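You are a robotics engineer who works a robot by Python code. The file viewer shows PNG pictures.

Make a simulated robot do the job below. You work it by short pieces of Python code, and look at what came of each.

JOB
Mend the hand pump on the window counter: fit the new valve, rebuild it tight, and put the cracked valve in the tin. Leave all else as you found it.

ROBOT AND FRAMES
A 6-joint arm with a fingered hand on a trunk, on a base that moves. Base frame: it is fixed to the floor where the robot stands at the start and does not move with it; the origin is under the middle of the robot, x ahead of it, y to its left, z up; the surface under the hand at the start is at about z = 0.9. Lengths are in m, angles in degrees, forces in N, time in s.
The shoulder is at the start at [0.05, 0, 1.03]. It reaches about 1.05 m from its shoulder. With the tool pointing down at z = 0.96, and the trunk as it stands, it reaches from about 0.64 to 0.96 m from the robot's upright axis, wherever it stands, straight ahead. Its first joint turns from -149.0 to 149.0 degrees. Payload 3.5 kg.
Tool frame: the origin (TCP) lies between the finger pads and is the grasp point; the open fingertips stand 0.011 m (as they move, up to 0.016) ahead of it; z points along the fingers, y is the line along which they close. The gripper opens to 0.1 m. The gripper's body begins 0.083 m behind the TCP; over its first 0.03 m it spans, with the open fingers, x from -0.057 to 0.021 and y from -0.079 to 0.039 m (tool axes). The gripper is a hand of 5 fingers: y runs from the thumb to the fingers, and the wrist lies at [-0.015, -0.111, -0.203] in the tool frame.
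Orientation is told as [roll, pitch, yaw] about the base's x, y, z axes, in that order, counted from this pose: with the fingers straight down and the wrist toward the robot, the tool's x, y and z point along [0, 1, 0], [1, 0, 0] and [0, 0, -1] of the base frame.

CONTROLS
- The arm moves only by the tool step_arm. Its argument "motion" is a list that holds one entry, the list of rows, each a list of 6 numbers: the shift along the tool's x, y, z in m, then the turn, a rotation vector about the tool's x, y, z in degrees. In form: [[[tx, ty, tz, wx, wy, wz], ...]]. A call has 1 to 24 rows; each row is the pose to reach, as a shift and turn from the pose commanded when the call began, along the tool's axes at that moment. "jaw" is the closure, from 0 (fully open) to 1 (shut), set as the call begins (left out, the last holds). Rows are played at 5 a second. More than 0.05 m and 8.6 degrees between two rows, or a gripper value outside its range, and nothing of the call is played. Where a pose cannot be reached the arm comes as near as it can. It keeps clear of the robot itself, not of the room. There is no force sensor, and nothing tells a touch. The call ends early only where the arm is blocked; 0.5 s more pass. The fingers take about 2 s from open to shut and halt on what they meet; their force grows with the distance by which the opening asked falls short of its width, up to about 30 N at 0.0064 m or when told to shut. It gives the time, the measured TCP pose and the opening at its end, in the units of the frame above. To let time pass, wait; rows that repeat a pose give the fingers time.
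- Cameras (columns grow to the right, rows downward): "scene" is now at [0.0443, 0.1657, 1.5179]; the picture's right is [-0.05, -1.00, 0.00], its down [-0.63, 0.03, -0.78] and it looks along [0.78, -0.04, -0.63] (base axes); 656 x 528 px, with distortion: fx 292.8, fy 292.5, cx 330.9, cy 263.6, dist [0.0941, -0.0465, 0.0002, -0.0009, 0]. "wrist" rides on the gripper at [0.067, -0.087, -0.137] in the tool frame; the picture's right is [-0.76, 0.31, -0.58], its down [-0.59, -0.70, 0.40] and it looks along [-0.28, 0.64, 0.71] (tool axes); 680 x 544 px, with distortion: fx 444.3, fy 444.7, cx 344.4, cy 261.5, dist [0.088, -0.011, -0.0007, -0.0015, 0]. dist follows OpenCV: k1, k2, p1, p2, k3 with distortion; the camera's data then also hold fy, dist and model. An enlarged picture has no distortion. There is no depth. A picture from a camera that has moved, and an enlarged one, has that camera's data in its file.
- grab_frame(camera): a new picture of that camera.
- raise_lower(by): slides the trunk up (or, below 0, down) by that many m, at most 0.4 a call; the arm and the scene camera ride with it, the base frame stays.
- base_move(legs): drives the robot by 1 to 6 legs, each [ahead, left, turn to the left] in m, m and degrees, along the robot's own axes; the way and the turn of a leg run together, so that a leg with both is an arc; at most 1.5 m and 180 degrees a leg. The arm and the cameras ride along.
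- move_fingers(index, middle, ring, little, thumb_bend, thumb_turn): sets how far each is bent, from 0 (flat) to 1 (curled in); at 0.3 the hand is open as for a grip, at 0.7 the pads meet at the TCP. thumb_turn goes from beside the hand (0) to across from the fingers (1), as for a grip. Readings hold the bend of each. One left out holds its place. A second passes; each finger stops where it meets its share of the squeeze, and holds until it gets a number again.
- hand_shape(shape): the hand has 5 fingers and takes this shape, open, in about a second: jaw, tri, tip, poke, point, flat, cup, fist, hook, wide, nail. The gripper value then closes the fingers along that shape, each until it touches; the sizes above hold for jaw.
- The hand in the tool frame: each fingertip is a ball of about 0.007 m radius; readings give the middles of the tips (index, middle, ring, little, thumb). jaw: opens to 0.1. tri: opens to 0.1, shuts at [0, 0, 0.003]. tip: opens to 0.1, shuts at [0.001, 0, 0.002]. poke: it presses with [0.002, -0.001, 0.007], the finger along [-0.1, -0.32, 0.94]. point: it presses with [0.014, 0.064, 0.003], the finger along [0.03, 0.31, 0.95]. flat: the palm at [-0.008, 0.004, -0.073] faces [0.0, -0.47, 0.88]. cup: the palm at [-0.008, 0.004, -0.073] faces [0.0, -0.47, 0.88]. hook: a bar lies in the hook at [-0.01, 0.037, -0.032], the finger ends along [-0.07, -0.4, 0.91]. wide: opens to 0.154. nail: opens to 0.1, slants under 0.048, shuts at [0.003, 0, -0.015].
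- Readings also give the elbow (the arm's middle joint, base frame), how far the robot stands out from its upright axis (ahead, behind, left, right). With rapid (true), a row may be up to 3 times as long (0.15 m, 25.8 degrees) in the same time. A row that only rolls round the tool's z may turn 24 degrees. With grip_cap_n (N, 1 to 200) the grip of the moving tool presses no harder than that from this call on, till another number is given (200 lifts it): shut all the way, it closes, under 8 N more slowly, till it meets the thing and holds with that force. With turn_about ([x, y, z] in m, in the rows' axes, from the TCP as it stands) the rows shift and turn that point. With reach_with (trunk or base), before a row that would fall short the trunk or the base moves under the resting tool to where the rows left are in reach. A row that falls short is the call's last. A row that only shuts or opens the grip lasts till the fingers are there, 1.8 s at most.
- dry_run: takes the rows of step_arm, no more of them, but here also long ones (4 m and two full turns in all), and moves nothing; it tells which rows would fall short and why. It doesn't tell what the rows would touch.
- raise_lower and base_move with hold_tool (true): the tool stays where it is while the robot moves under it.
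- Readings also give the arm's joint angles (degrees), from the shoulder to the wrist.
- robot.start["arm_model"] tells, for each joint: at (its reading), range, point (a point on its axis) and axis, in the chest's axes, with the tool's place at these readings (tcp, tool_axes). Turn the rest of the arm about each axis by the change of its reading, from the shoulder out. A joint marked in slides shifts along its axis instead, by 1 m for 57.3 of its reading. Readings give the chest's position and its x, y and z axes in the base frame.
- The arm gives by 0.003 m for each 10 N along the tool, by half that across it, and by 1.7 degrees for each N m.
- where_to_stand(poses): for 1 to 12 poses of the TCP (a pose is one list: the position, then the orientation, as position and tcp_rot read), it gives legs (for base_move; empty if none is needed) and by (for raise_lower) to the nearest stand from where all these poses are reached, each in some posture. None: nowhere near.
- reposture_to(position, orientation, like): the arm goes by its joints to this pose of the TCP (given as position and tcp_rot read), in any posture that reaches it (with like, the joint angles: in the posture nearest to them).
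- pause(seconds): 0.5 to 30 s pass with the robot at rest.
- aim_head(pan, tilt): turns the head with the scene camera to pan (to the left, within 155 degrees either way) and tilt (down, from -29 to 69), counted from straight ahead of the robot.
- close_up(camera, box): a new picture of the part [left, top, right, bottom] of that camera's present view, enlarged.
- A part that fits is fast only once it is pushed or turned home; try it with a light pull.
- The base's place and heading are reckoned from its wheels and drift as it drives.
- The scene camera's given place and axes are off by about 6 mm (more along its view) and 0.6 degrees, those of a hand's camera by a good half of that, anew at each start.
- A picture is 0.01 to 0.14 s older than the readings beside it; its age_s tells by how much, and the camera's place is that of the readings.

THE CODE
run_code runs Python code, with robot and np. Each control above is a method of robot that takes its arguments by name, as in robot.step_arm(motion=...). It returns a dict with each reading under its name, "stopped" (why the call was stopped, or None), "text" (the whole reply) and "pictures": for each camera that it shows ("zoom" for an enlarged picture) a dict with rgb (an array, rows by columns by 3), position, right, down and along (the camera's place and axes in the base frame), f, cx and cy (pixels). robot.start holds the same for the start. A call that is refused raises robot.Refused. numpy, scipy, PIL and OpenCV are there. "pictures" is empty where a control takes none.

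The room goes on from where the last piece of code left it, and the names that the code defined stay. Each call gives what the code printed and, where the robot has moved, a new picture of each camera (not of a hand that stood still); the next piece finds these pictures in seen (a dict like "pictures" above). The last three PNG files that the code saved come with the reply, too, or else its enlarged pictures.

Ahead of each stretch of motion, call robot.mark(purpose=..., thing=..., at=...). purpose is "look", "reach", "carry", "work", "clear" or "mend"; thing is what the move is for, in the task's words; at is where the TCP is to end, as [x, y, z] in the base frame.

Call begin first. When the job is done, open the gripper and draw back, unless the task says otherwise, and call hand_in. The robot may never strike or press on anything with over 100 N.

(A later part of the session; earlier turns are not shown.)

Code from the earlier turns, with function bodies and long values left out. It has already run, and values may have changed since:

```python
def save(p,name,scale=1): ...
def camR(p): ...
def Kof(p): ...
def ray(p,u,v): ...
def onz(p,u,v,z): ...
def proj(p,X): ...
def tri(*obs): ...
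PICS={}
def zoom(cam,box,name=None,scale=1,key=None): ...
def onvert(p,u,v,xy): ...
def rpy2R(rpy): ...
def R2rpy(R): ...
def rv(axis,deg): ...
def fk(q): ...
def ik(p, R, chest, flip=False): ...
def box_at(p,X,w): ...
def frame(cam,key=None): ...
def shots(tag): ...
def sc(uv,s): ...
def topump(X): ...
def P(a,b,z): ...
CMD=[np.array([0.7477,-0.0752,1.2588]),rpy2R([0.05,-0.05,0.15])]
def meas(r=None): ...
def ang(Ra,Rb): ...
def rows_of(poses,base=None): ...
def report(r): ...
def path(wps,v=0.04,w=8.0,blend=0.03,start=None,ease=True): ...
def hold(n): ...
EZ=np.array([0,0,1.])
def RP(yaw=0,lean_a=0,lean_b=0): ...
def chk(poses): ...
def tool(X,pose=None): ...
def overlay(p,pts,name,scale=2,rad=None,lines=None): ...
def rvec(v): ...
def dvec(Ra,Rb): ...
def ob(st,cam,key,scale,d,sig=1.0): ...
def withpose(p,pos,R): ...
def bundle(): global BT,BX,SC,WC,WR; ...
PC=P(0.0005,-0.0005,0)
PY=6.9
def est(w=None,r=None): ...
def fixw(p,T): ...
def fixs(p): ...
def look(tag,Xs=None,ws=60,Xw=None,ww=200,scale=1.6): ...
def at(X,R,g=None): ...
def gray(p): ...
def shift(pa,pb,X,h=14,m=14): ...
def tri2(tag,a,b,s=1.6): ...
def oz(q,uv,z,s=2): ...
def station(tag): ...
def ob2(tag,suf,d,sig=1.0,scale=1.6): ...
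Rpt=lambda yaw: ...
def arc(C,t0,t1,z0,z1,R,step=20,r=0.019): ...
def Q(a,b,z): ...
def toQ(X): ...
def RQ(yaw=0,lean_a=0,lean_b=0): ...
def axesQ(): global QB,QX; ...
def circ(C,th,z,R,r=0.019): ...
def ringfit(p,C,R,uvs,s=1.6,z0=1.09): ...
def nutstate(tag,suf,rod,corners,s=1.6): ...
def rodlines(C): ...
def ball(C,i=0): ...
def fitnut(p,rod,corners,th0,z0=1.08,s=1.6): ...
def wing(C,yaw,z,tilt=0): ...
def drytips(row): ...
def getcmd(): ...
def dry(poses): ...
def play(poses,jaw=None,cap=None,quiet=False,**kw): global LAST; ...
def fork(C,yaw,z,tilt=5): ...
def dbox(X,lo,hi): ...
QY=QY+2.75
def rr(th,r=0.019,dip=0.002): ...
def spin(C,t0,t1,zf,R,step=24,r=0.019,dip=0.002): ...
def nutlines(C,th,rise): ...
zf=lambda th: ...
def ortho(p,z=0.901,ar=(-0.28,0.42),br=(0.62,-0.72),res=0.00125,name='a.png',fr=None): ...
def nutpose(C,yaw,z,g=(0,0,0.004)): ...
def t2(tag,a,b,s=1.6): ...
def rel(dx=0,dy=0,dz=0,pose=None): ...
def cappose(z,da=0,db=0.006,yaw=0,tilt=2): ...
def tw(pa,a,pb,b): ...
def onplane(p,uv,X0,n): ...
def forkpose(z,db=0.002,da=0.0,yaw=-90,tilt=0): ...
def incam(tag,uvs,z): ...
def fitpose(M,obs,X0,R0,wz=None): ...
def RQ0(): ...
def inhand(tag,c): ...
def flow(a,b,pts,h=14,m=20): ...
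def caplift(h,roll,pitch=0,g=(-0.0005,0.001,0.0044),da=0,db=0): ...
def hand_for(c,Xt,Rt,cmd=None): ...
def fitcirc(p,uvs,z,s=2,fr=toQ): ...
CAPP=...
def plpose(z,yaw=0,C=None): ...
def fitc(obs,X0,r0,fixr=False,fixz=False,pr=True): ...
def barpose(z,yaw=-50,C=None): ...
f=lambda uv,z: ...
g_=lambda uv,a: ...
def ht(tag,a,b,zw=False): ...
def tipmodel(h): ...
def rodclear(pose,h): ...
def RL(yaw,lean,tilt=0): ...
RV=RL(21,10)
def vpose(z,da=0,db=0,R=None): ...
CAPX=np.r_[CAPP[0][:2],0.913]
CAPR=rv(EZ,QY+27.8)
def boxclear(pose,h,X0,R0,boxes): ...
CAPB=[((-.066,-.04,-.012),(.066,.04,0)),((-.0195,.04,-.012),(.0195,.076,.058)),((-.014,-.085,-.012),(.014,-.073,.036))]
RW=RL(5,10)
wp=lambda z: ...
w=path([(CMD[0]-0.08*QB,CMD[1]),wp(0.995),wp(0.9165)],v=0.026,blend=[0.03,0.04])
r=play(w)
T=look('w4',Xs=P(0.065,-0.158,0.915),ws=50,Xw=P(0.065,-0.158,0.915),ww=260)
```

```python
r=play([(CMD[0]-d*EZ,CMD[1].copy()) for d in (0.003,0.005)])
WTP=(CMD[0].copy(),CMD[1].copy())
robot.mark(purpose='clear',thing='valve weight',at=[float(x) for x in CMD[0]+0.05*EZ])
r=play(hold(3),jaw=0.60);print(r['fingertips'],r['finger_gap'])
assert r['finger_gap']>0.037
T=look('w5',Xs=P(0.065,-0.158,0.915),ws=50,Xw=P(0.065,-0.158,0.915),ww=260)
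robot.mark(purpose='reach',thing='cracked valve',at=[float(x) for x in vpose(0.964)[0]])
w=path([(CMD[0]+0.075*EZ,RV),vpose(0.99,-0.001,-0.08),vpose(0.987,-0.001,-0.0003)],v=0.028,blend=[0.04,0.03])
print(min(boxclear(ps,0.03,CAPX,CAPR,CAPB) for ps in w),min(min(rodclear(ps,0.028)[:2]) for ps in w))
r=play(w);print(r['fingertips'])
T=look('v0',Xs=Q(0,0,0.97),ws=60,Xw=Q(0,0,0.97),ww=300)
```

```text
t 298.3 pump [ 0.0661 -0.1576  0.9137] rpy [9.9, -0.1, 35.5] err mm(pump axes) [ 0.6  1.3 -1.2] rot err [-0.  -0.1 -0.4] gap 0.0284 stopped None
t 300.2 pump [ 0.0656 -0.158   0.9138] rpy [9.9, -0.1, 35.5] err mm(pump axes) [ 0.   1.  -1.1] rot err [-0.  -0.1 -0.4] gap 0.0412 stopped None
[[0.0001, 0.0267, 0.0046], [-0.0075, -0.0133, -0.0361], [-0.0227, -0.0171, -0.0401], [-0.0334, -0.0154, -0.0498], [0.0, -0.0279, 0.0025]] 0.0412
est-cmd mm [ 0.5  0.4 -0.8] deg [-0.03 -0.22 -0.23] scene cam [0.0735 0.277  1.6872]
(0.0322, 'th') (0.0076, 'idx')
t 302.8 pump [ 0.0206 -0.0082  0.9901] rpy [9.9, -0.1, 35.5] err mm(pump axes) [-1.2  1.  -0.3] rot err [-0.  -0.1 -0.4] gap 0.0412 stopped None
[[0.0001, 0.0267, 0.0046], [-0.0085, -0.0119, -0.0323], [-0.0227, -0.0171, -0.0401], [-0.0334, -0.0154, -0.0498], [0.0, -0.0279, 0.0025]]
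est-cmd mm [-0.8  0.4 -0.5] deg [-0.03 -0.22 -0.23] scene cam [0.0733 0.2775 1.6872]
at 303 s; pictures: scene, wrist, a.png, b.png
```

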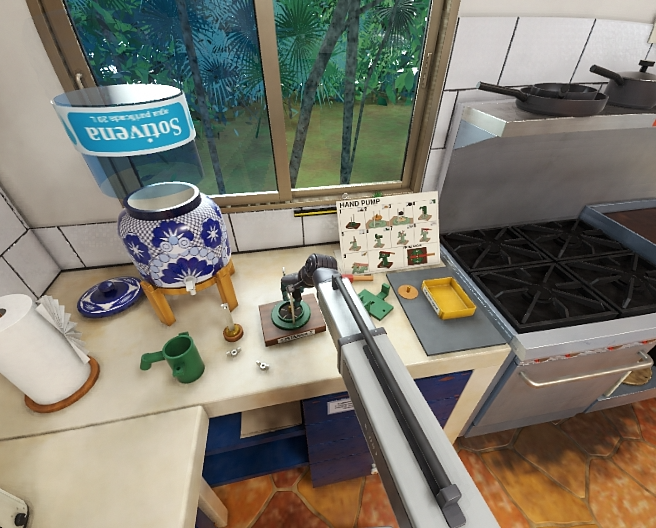

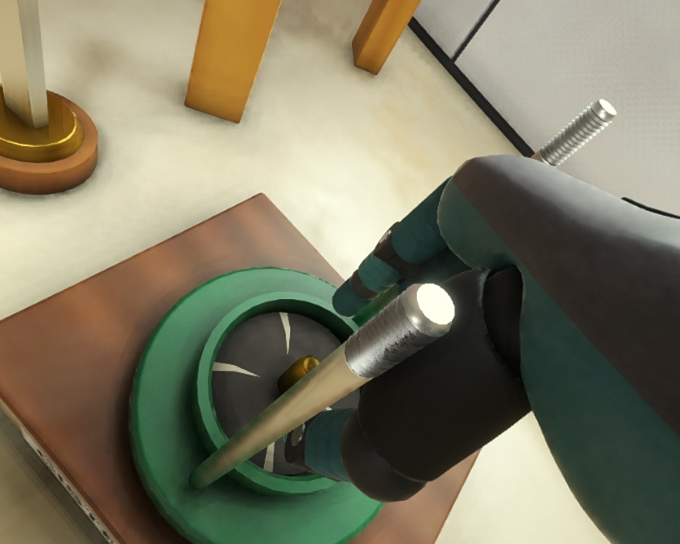

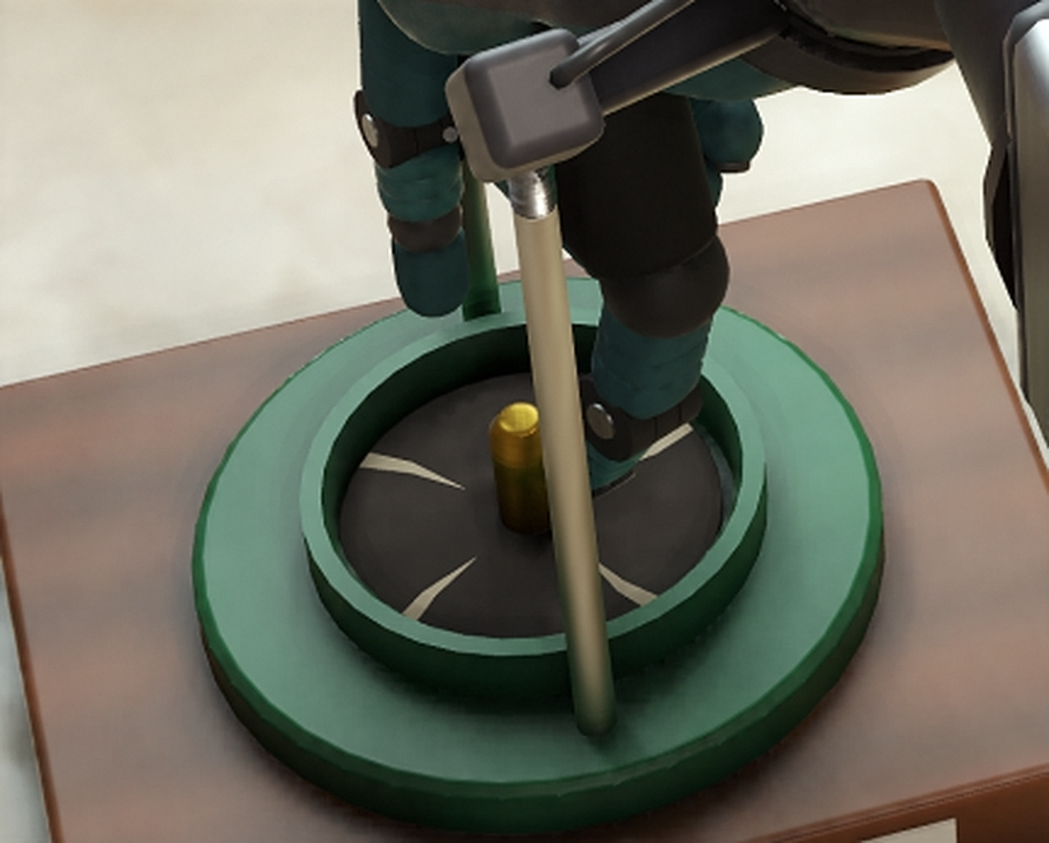

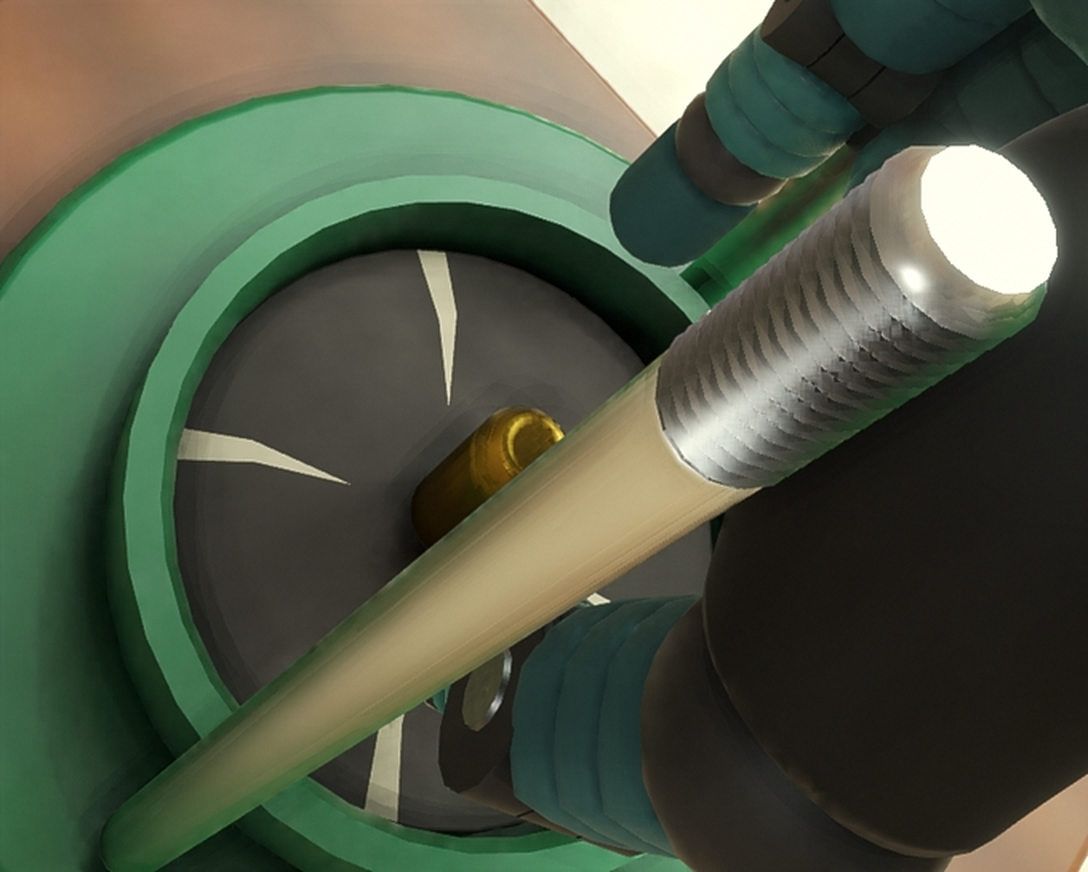

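```python
st=t2('v0',(518,416),(537,443))
W=PICS['v0_wz'];T=W['T'];sw=onz(W,*sc((537,443),1.6),0.9727);print(toQ(sw))
GS=np.array([0.0008,-0.0008,0.0028])
tgt=at(np.r_[(0.3*st+0.7*sw)[:2],0.9640],RV,GS)
r=play(path([tgt],v=0.007),jaw=0.78,cap=7);print(r['fingertips'])
T=look('v1',Xs=Q(0,0,0.96),ws=45,Xw=Q(0,0,0.965),ww=240)
print('pinch',toQ(T[0]+T[1]@GS),'stem',toQ(sw))
```

```text
Q [-0.0034  0.001   0.9751] tool [-0.0001 -0.0013  0.015 ] [0.0005, 0.0005]
[-0.0021  0.0005  0.9727]
t 304.2 pump [ 0.0214 -0.0086  0.9672] rpy [9.9, -0.1, 35.5] err mm(pump axes) [ 0.4 -0.4  0.6] rot err [-0.  -0.1 -0.4] gap 0.0246 stopped None
[[0.0002, 0.0167, 0.0022], [-0.0091, -0.0113, -0.0317], [-0.0227, -0.0171, -0.0401], [-0.0334, -0.0154, -0.0498], [0.0, -0.0195, 0.0041]]
est-cmd mm [ 0.5 -0.7  0.4] deg [-0.02 -0.21 -0.25] scene cam [0.0733 0.2775 1.6872]
pinch [-0.0021 -0.0002  0.9644] stem [-0.0021  0.0005  0.9727]
at 304 s; pictures: scene, wrist, a.png, b.png
```

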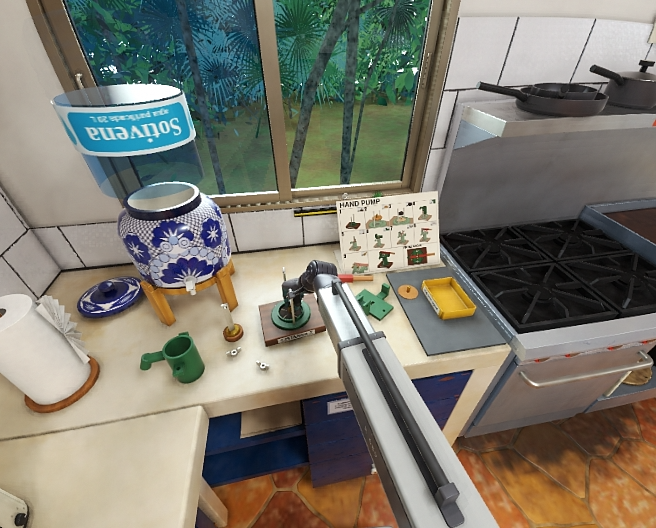

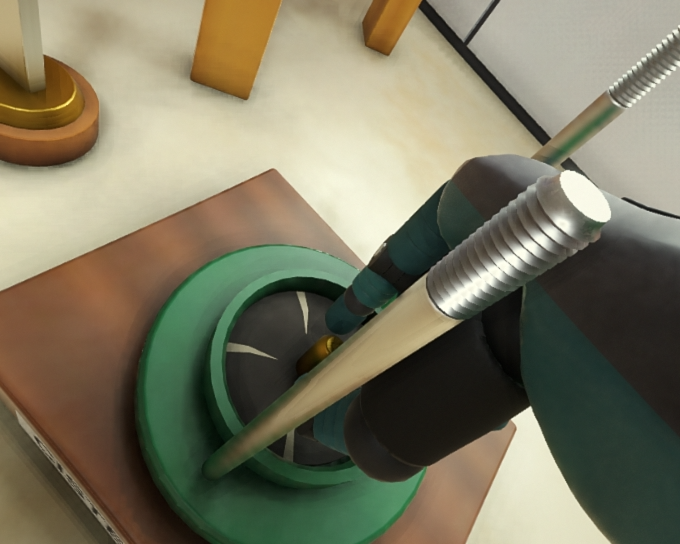

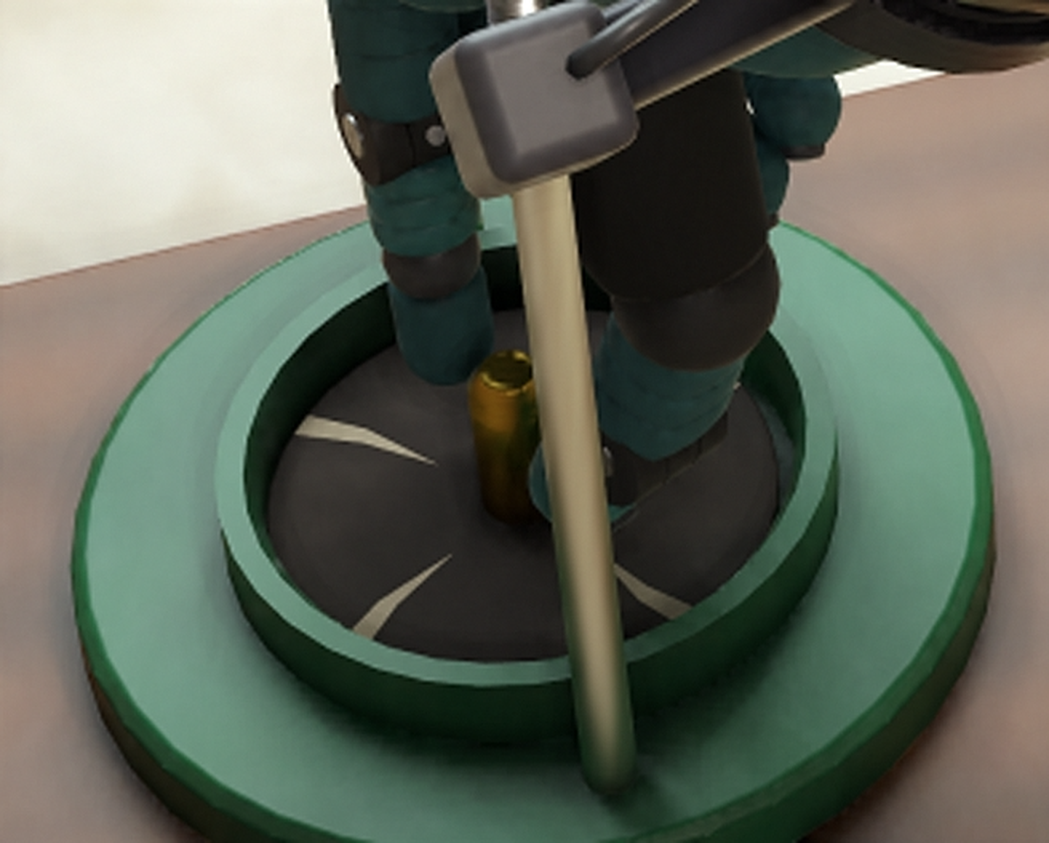

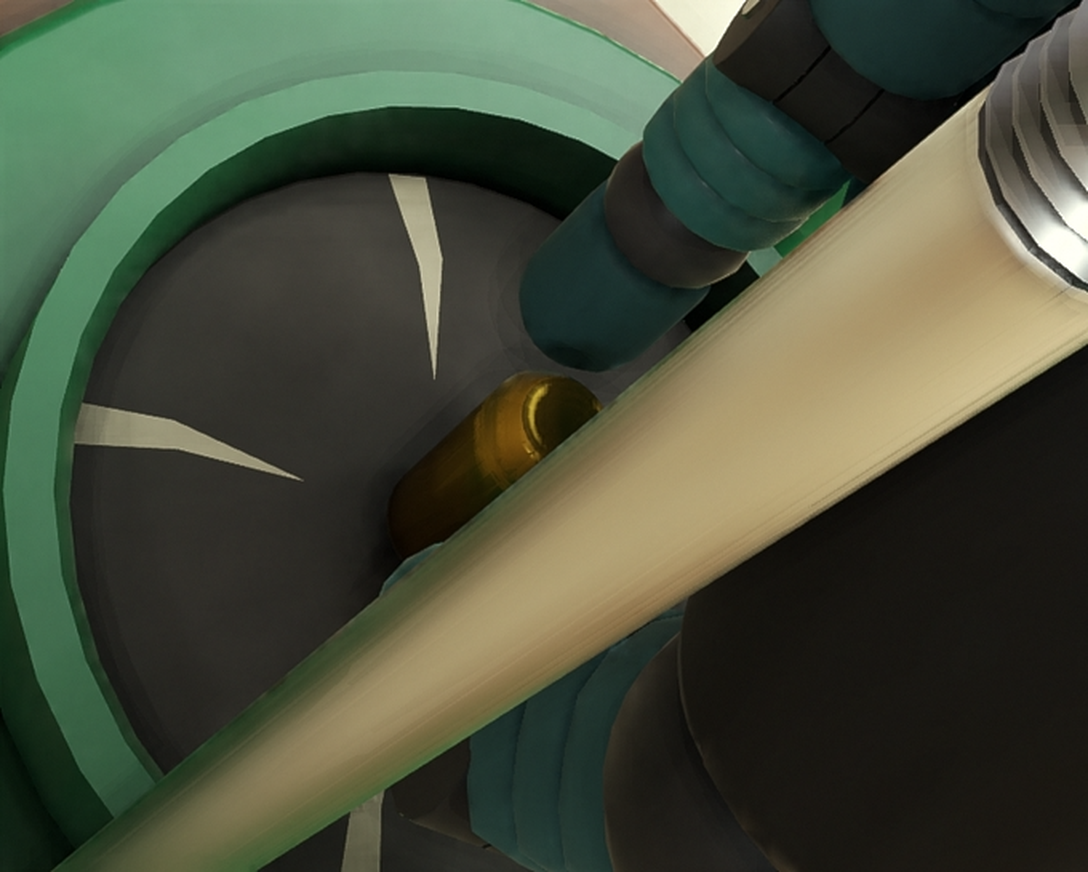

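```python
r=play(hold(7),jaw=1.0,cap=7);print(r['fingertips'],r['bend'])
T=look('v2')
VG=(CMD[0].copy(),CMD[1].copy())
robot.mark(purpose='carry',thing='cracked valve',at=[float(x) for x in P(-0.04,-0.45,0.935)])
r=play([(CMD[0]+d*EZ+0.001*QX*min(1,d/0.01),CMD[1].copy()) for d in (0.003,0.008,0.016,0.028,0.04,0.048)]);print(r['fingertips'])
T=look('v3',Xs=Q(0,0,0.98),ws=60,Xw=Q(0,0,1.0),ww=360)
```

```text
t 306.8 pump [ 0.0215 -0.0087  0.9673] rpy [9.9, -0.1, 35.5] err mm(pump axes) [ 0.5 -0.5  0.7] rot err [-0.  -0.1 -0.4] gap 0.0064 stopped None
[[0.0008, 0.0119, 0.0032], [-0.008, -0.0162, -0.047], [-0.0225, -0.0184, -0.0541], [-0.032, -0.0169, -0.0618], [0.0004, -0.0099, 0.0025]] [0.66, 1.0, 1.0, 1.0, 0.69, 1.0]
est-cmd mm [ 0.6 -0.8  0.5] deg [-0.03 -0.2  -0.26] scene cam [0.073  0.2771 1.6872]
t 308.6 pump [ 0.0216 -0.0072  1.0159] rpy [9.9, -0.1, 35.5] err mm(pump axes) [-0.4  0.9  1.3] rot err [-0.  -0.1 -0.4] gap 0.0061 stopped None
[[0.0008, 0.0119, 0.0032], [-0.0078, -0.0163, -0.0487], [-0.023, -0.0193, -0.055], [-0.0318, -0.0172, -0.0628], [0.0004, -0.0099, 0.0025]]
est-cmd mm [-0.7 -0.1  0.3] deg [-0.05 -0.17 -0.25] scene cam [0.0733 0.2775 1.6872]
at 309 s; pictures: scene, wrist, a.png, b.png
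```

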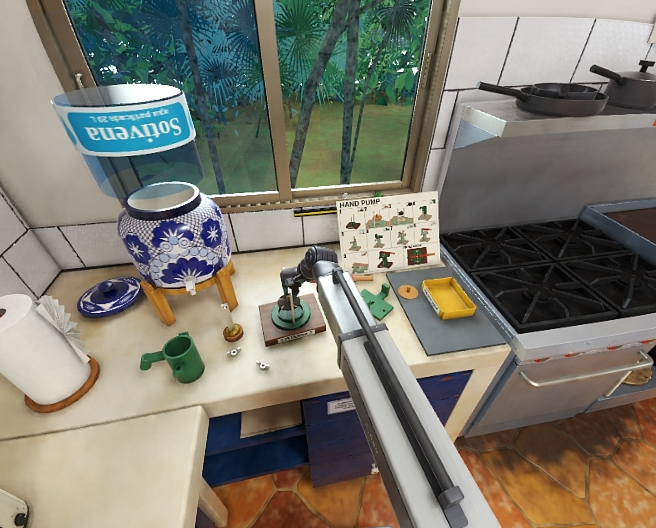

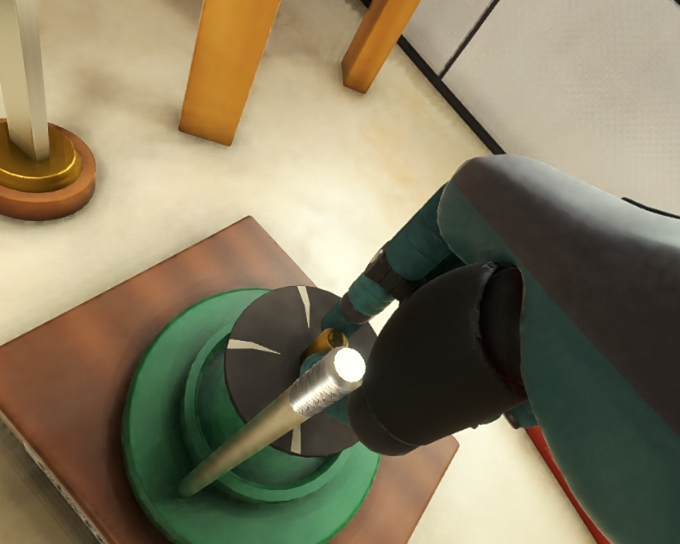

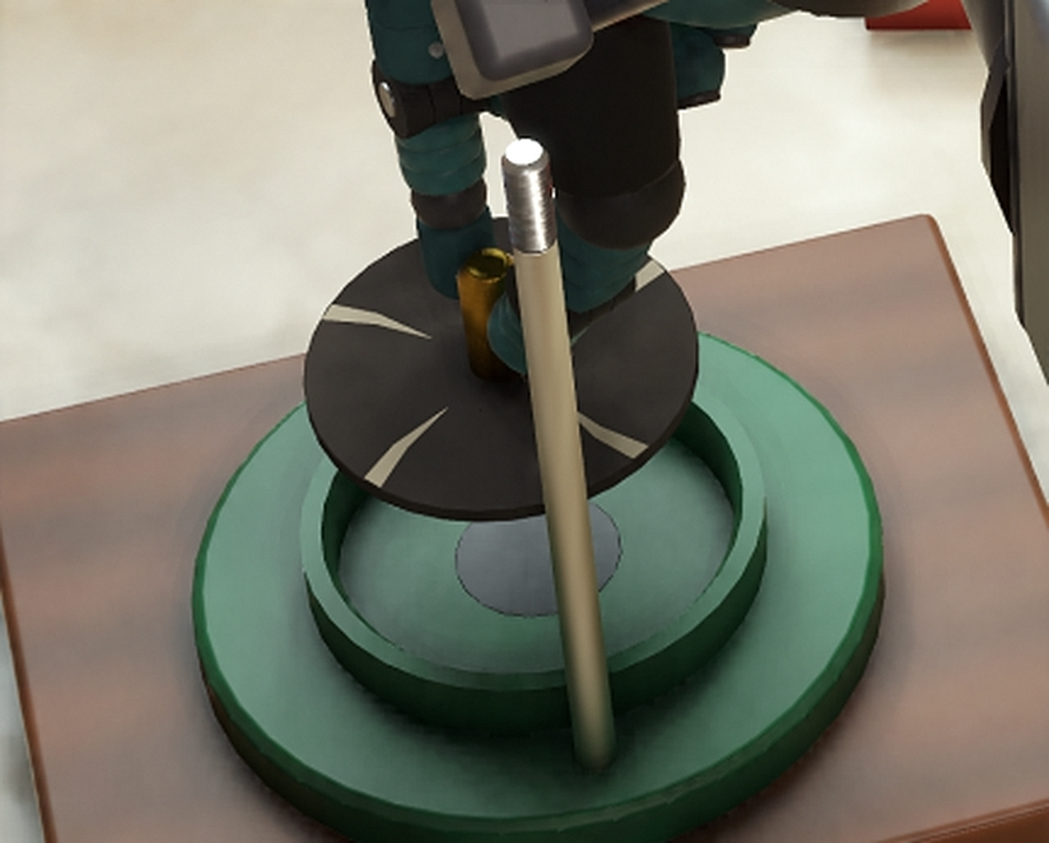

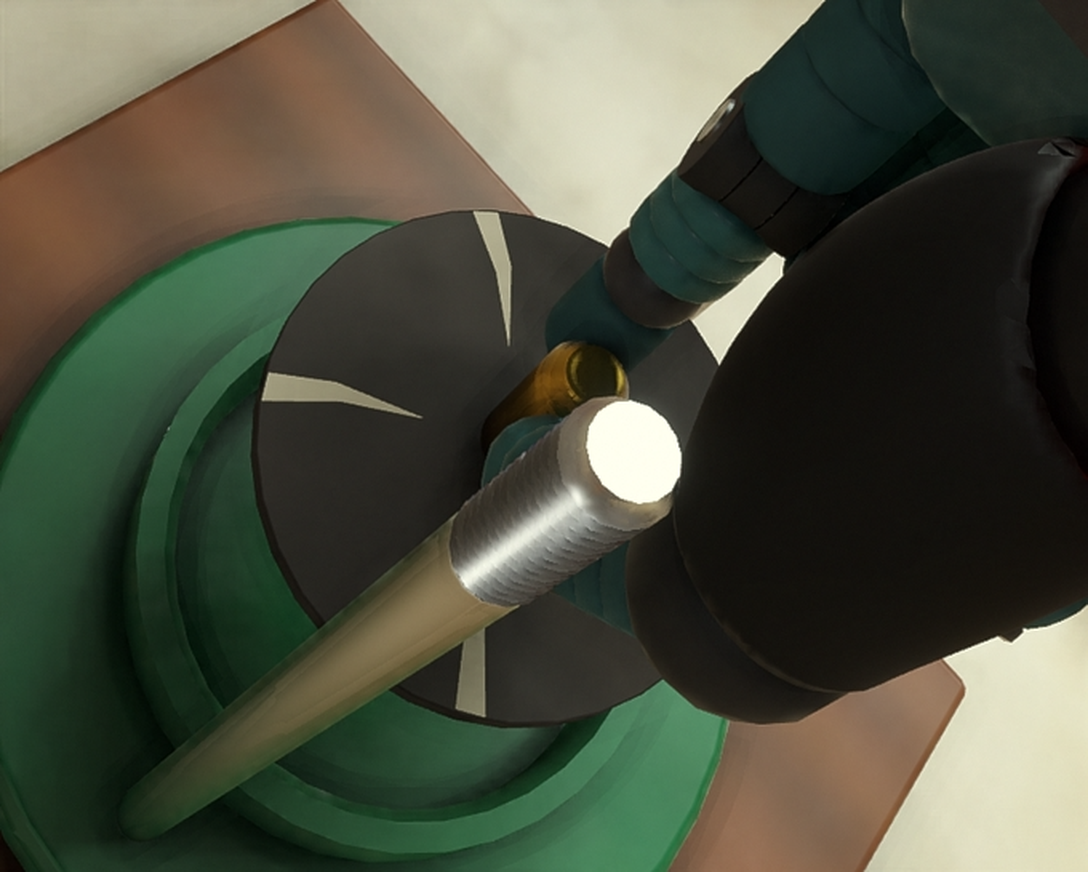

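```python
q=PICS['b6_sz']
for z in (0.945,0.95,0.955): print('tin rim corner',oz(q,(990,262),z))
print('tin foot',oz(q,(932,468),0.910),'mat corner',oz(q,(18,78),0.910),oz(q,(10,130),0.901))
Xn,rn_=fitc([(q,2,[(325,510),(530,366),(848,575),(630,724),(400,645),(770,450),(380,408),(780,690)])],P(0.07,-0.45,0.913),0.0366,False,True)
print('stem top',oz(q,(614,410),0.9395))
TINB=[((-0.075,-0.64,0.90),(0.125,-0.508,0.952))]
op=lambda z:at(P(-0.04,-0.45,z),RV,GS)
w=path([(CMD[0]-0.085*QB+0.008*EZ,RV),op(1.015),op(0.937)],v=0.034,blend=[0.04,0.05])
print(len(w),min(boxclear(ps,0.02,PC,rv(EZ,PY),TINB) for ps in w),min(boxclear(ps,0.02,CAPX,CAPR,CAPB) for ps in w),dry(w))
r=play(w);print(r['fingertips'])
T=look('v4',Xs=P(0.0,-0.46,0.92),ws=90,Xw=P(-0.04,-0.45,0.925),ww=360);print(T[0][2])
```

```text
tin rim corner [ 0.0876 -0.5109  0.945 ]
tin rim corner [ 0.0826 -0.5076  0.95  ]
tin rim corner [ 0.0776 -0.5043  0.955 ]
tin foot [ 0.0824 -0.5068  0.91  ] mat corner [ 0.1894 -0.4044  0.91  ] [ 0.1876 -0.4036  0.901 ]
Q [-0.0095 -0.4448  0.913 ] P [ 0.0743 -0.4496  0.913 ] r 0.0366 res 0.43
stem top [ 0.0736 -0.4493  0.9395]
17 (0.0237, 'lit') (0.0386, 'th') every row is in reach
t 312.4 pump [-0.0384 -0.4522  0.9386] rpy [10.0, -0.2, 35.5] err mm(pump axes) [ 0.2 -1.5 -1. ] rot err [ 0.1 -0.2 -0.3] gap 0.0073 stopped None
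[[0.0011, 0.014, 0.0026], [-0.0087, -0.017, -0.0492], [-0.023, -0.0193, -0.055], [-0.0318, -0.0172, -0.0628], [0.0001, -0.0079, 0.0038]]
est-cmd mm [ 0.5 -1.3 -0.5] deg [ 0.15 -0.19 -0.21] scene cam [0.0734 0.2758 1.6874]
0.9390831545605612
at 312 s; pictures: scene, wrist, a.png, b.png
```

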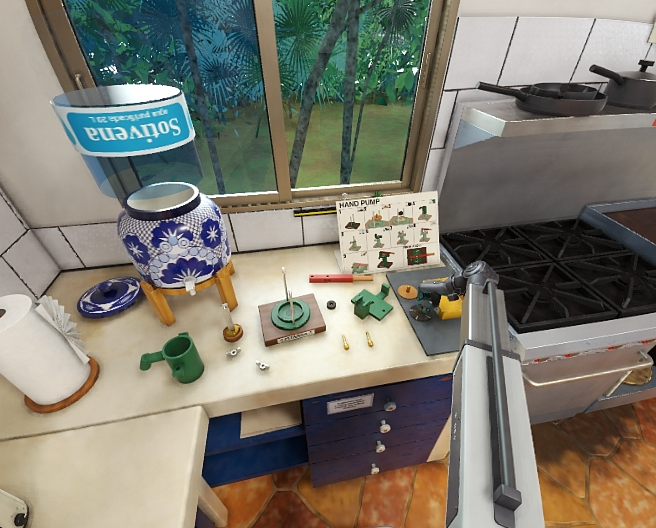

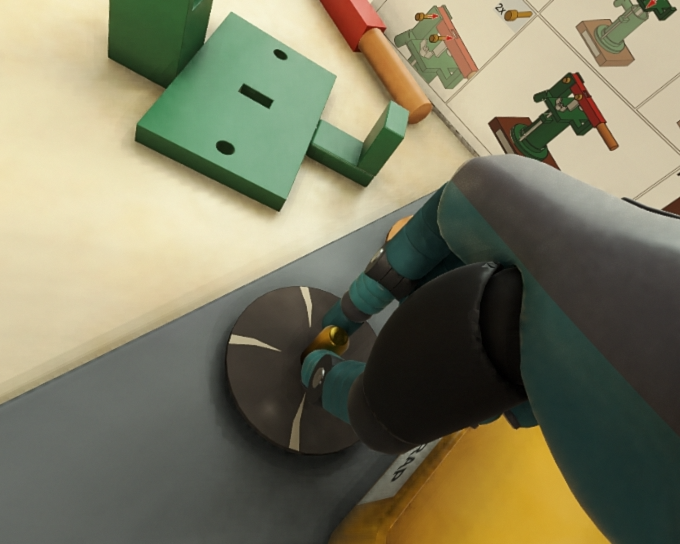

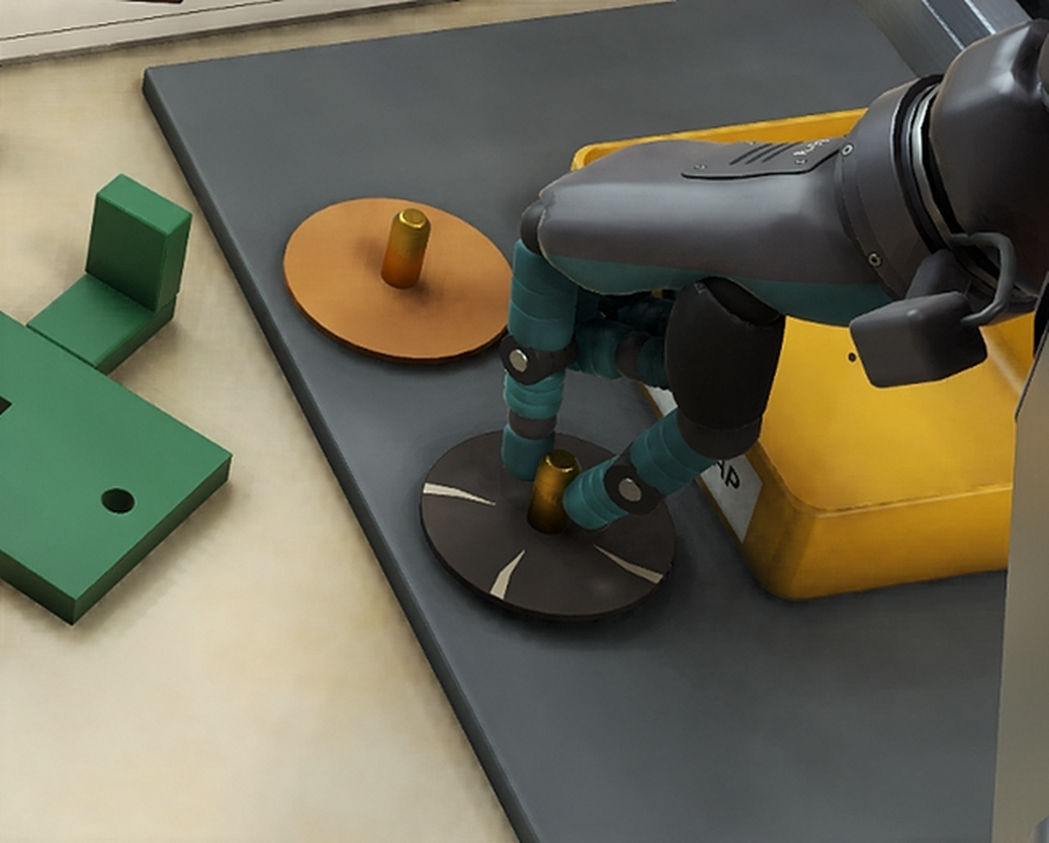

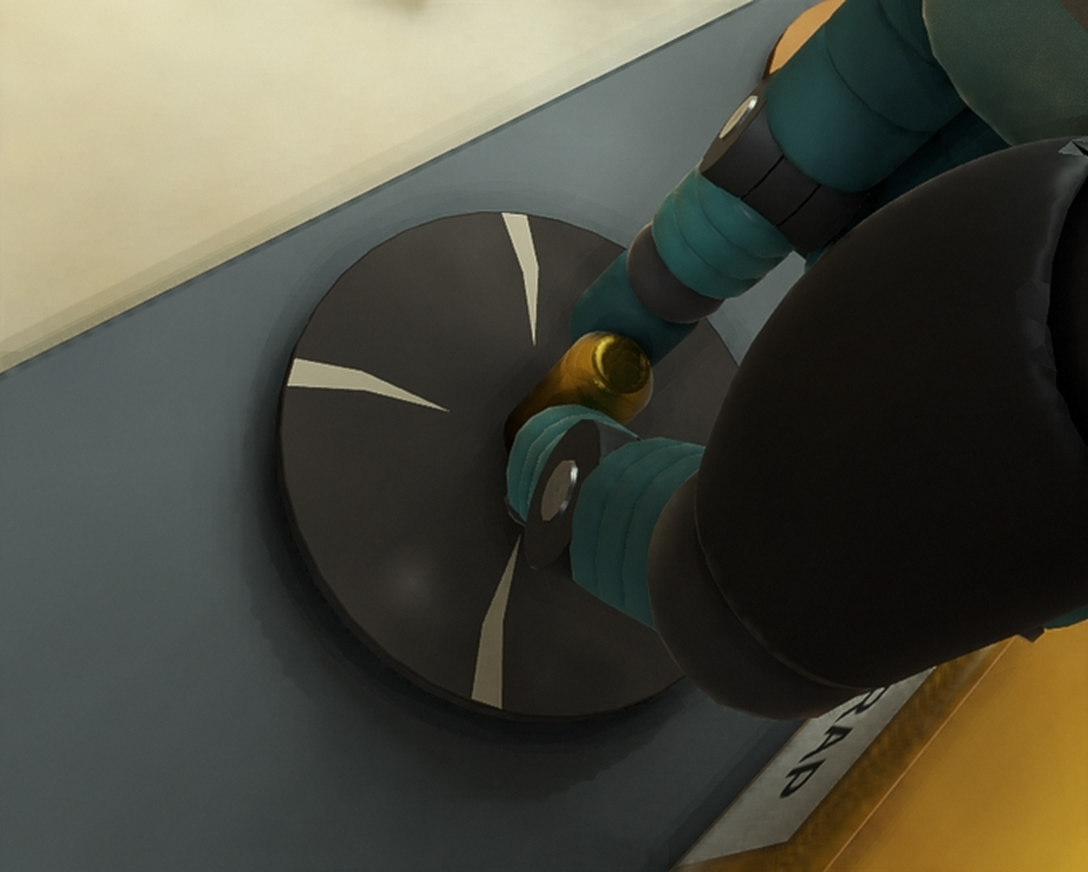

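```python
r=play([(CMD[0]-d*EZ,CMD[1].copy()) for d in (0.003,0.005)])
OVP=(CMD[0].copy(),CMD[1].copy())
robot.mark(purpose='clear',thing='cracked valve',at=[float(x) for x in CMD[0]+0.03*EZ])
r=play(hold(3),jaw=0.72);print(r['fingertips'],r['finger_gap'])
assert r['finger_gap']>0.018
T=look('v5',Xs=P(0.0,-0.46,0.92),ws=90,Xw=P(-0.04,-0.45,0.925),ww=360)
nv=lambda z:at(P(0.0738,-0.4494,z),RV,GS)
robot.mark(purpose='reach',thing='new valve',at=[float(x) for x in nv(0.931)[0]])
w=path([(CMD[0]+0.032*EZ,RV),nv(0.962),nv(0.952)],v=0.025,blend=[0.012,0.01])
print(len(w),min(boxclear(ps,0.02,PC,rv(EZ,PY),TINB) for ps in w+[nv(0.931)]),min(boxclear(ps,0.02,CAPX,CAPR,CAPB) for ps in w+[nv(0.931)]))
r=play(w)
T=look('n0',Xs=P(0.074,-0.45,0.93),ws=50,Xw=P(0.074,-0.45,0.93),ww=300)
```

```text
t 313.0 pump [-0.0387 -0.4524  0.9349] rpy [9.9, -0.2, 35.5] err mm(pump axes) [ 0.  -1.7  0.3] rot err [ 0.  -0.2 -0.4] gap 0.0073 stopped None
t 315.0 pump [-0.0373 -0.4519  0.9337] rpy [9.9, -0.1, 35.5] err mm(pump axes) [ 1.4 -1.1 -0.9] rot err [-0.  -0.1 -0.4] gap 0.0255 stopped None
[[0.0, 0.0203, 0.0041], [-0.009, -0.0116, -0.0318], [-0.0245, -0.0168, -0.0409], [-0.0326, -0.016, -0.0501], [0.0002, -0.0213, 0.0027]] 0.0255
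est-cmd mm [ 1.1 -2.  -0.7] deg [ 0.   -0.19 -0.24] scene cam [0.0732 0.2758 1.6874]
8 (0.0196, 'lit') (0.0531, 'idx')
t 317.1 pump [ 0.0752 -0.449   0.9546] rpy [10.0, -0.1, 35.7] err mm(pump axes) [ 0.   1.1 -0. ] rot err [ 0.1 -0.1 -0.1] gap 0.0255 stopped None
est-cmd mm [-0.2  0.9 -0.4] deg [ 0.07 -0.06 -0.09] scene cam [0.0736 0.2759 1.6873]
at 317 s; pictures: scene, wrist, a.png, b.png
```

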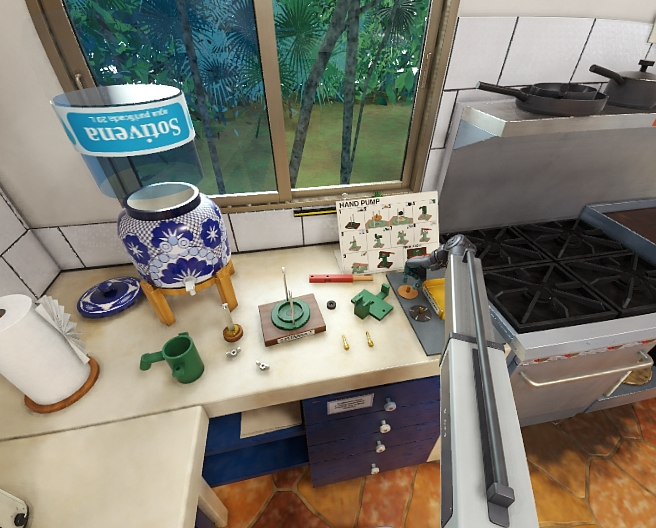

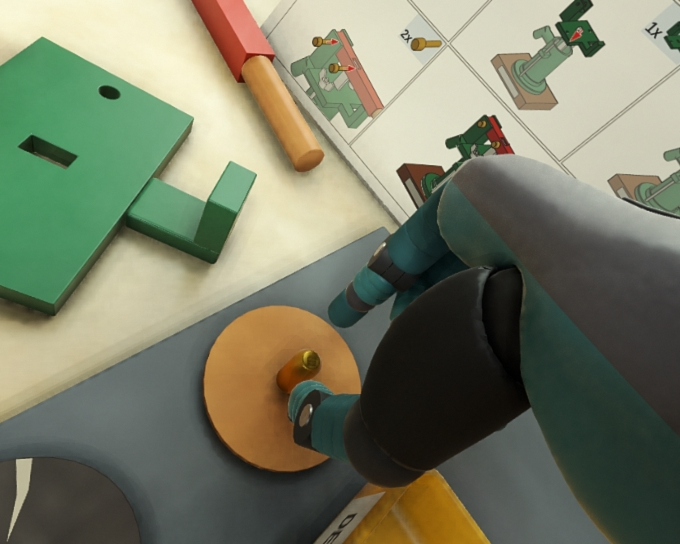

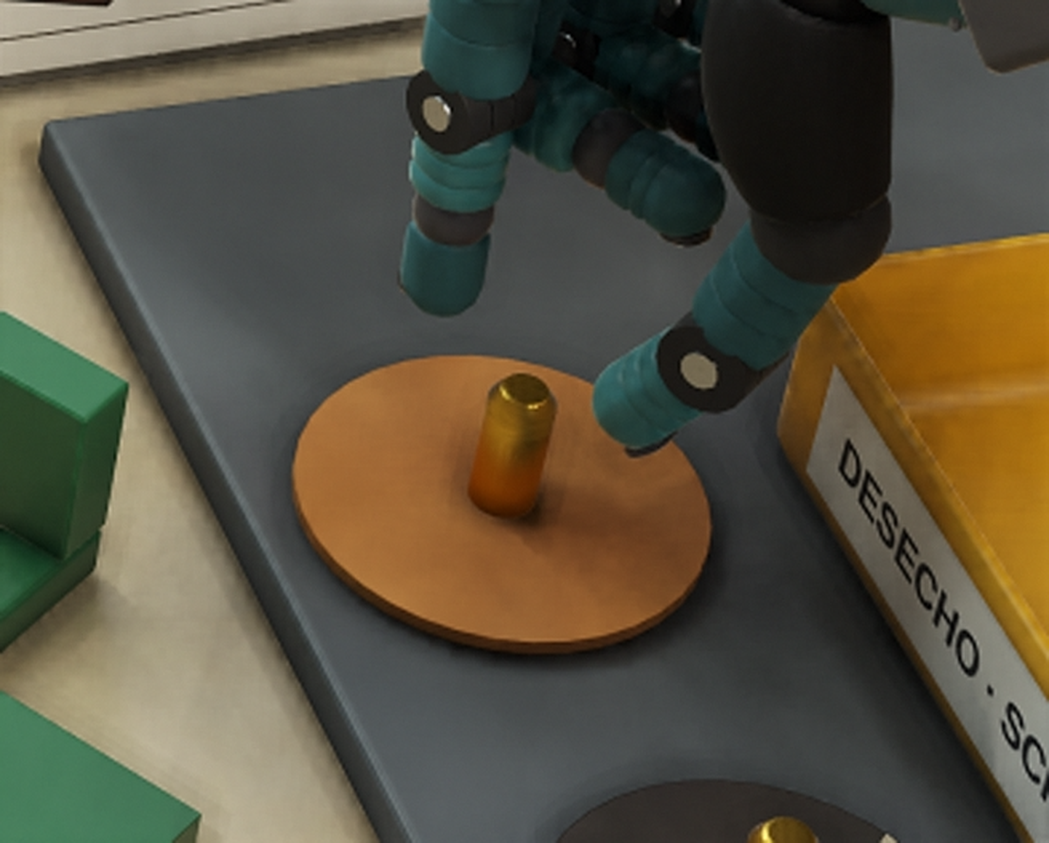

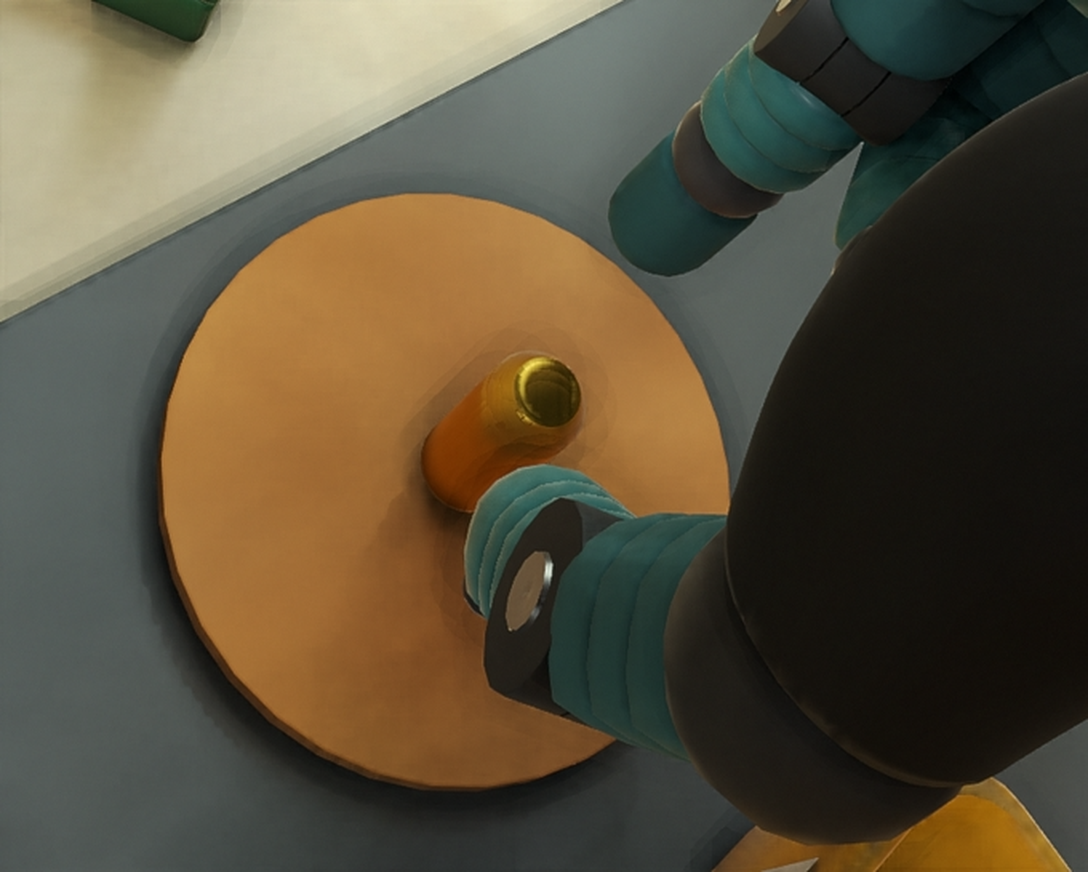

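```python
st=t2('n0',(523,390),(548,391));print(topump(st))
S,W=PICS['n0_sz'],PICS['n0_wz'];T=W['T']
Xn,_=fitc([(S,1.6,[(294,470),(460,355),(711,525),(540,643),(360,585),(650,415),(340,390),(650,620)]),(W,1.6,[(162,470),(420,194),(727,490),(460,786),(240,270),(620,265),(250,690),(590,755)])],P(0.074,-0.449,0.913),0.0366)
sw=onz(W,*sc((548,391),1.6),st[2]);print(topump(sw))
GS=np.array([0.0008,0.0005,0.0028])
r=play(path([at(np.r_[sw[:2],st[2]-0.009],RV,GS)],v=0.007),jaw=0.78)
T=look('n1');print('pinch',topump(T[0]+T[1]@GS))
e=T[1].T@(np.r_[sw[:2],st[2]-0.009]-T[0])-GS;print(e)
```

```text
Q [-0.0114 -0.4412  0.942 ] tool [ 0.0017 -0.0012  0.0128] [0.0002, 0.0002]
[ 0.072  -0.4463  0.942 ]
Q [-0.0117 -0.4413  0.9164] P [ 0.0717 -0.4465  0.9164] r 0.0365 res 0.94
[ 0.0722 -0.4462  0.942 ]
t 318.5 pump [ 0.0713 -0.4473  0.9355] rpy [10.0, -0.1, 35.7] err mm(pump axes) [-1.   0.3 -0.1] rot err [ 0.1 -0.1 -0.1] gap 0.0282 stopped None
est-cmd mm [-0.8  0.2 -0.8] deg [ 0.07 -0.08 -0.1 ] scene cam [0.0736 0.2759 1.6873]
pinch [ 0.0714 -0.4461  0.9321]
[-0.0004  0.0006 -0.0009]
at 319 s; pictures: scene, wrist
```

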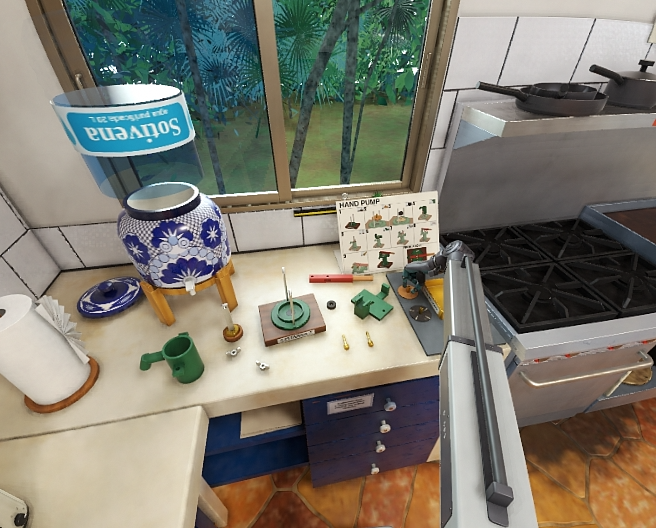

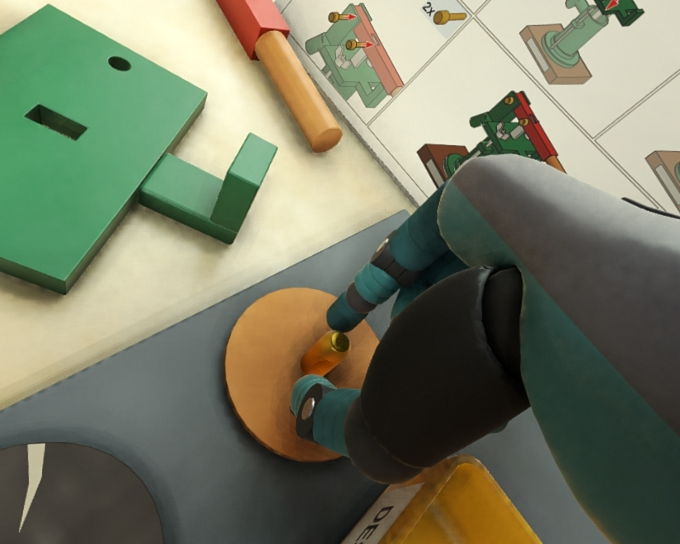

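```python
r=play(hold(7),jaw=1.0,cap=7);print(r['fingertips'],r['bend'])
robot.mark(purpose='carry',thing='new valve',at=[float(x) for x in vpose(0.964)[0]])
r=play([(CMD[0]+d*EZ,CMD[1].copy()) for d in (0.003,0.009,0.02)]);print(r['fingertips'])
T=look('n2',Xs=P(0.072,-0.447,0.945),ws=50,Xw=P(0.072,-0.447,0.945),ww=300)
```

```text
t 324.3 pump [ 0.0712 -0.4473  0.9355] rpy [10.0, -0.1, 35.7] err mm(pump axes) [-1.1  0.3 -0.1] rot err [ 0.1 -0.1 -0.1] gap 0.0154 stopped None
[[0.0013, 0.0151, 0.0033], [-0.0082, -0.0156, -0.047], [-0.023, -0.0187, -0.0543], [-0.0319, -0.0173, -0.0621], [-0.0002, -0.0066, 0.0022]] [0.64, 1.0, 1.0, 1.0, 0.68, 1.0]
t 325.4 pump [ 0.0716 -0.4484  0.9545] rpy [10.0, -0.1, 35.7] err mm(pump axes) [-0.8 -0.8 -1.1] rot err [ 0.1 -0.1 -0.1] gap 0.0153 stopped None
[[0.0013, 0.0151, 0.0033], [-0.0088, -0.0169, -0.048], [-0.023, -0.0187, -0.0543], [-0.0319, -0.0173, -0.0621], [-0.0002, -0.0066, 0.0022]]
est-cmd mm [-0.4 -1.4 -1.2] deg [ 0.06 -0.11 -0.12] scene cam [0.0737 0.2759 1.6873]
at 325 s; pictures: scene, wrist, a.png, b.png
```

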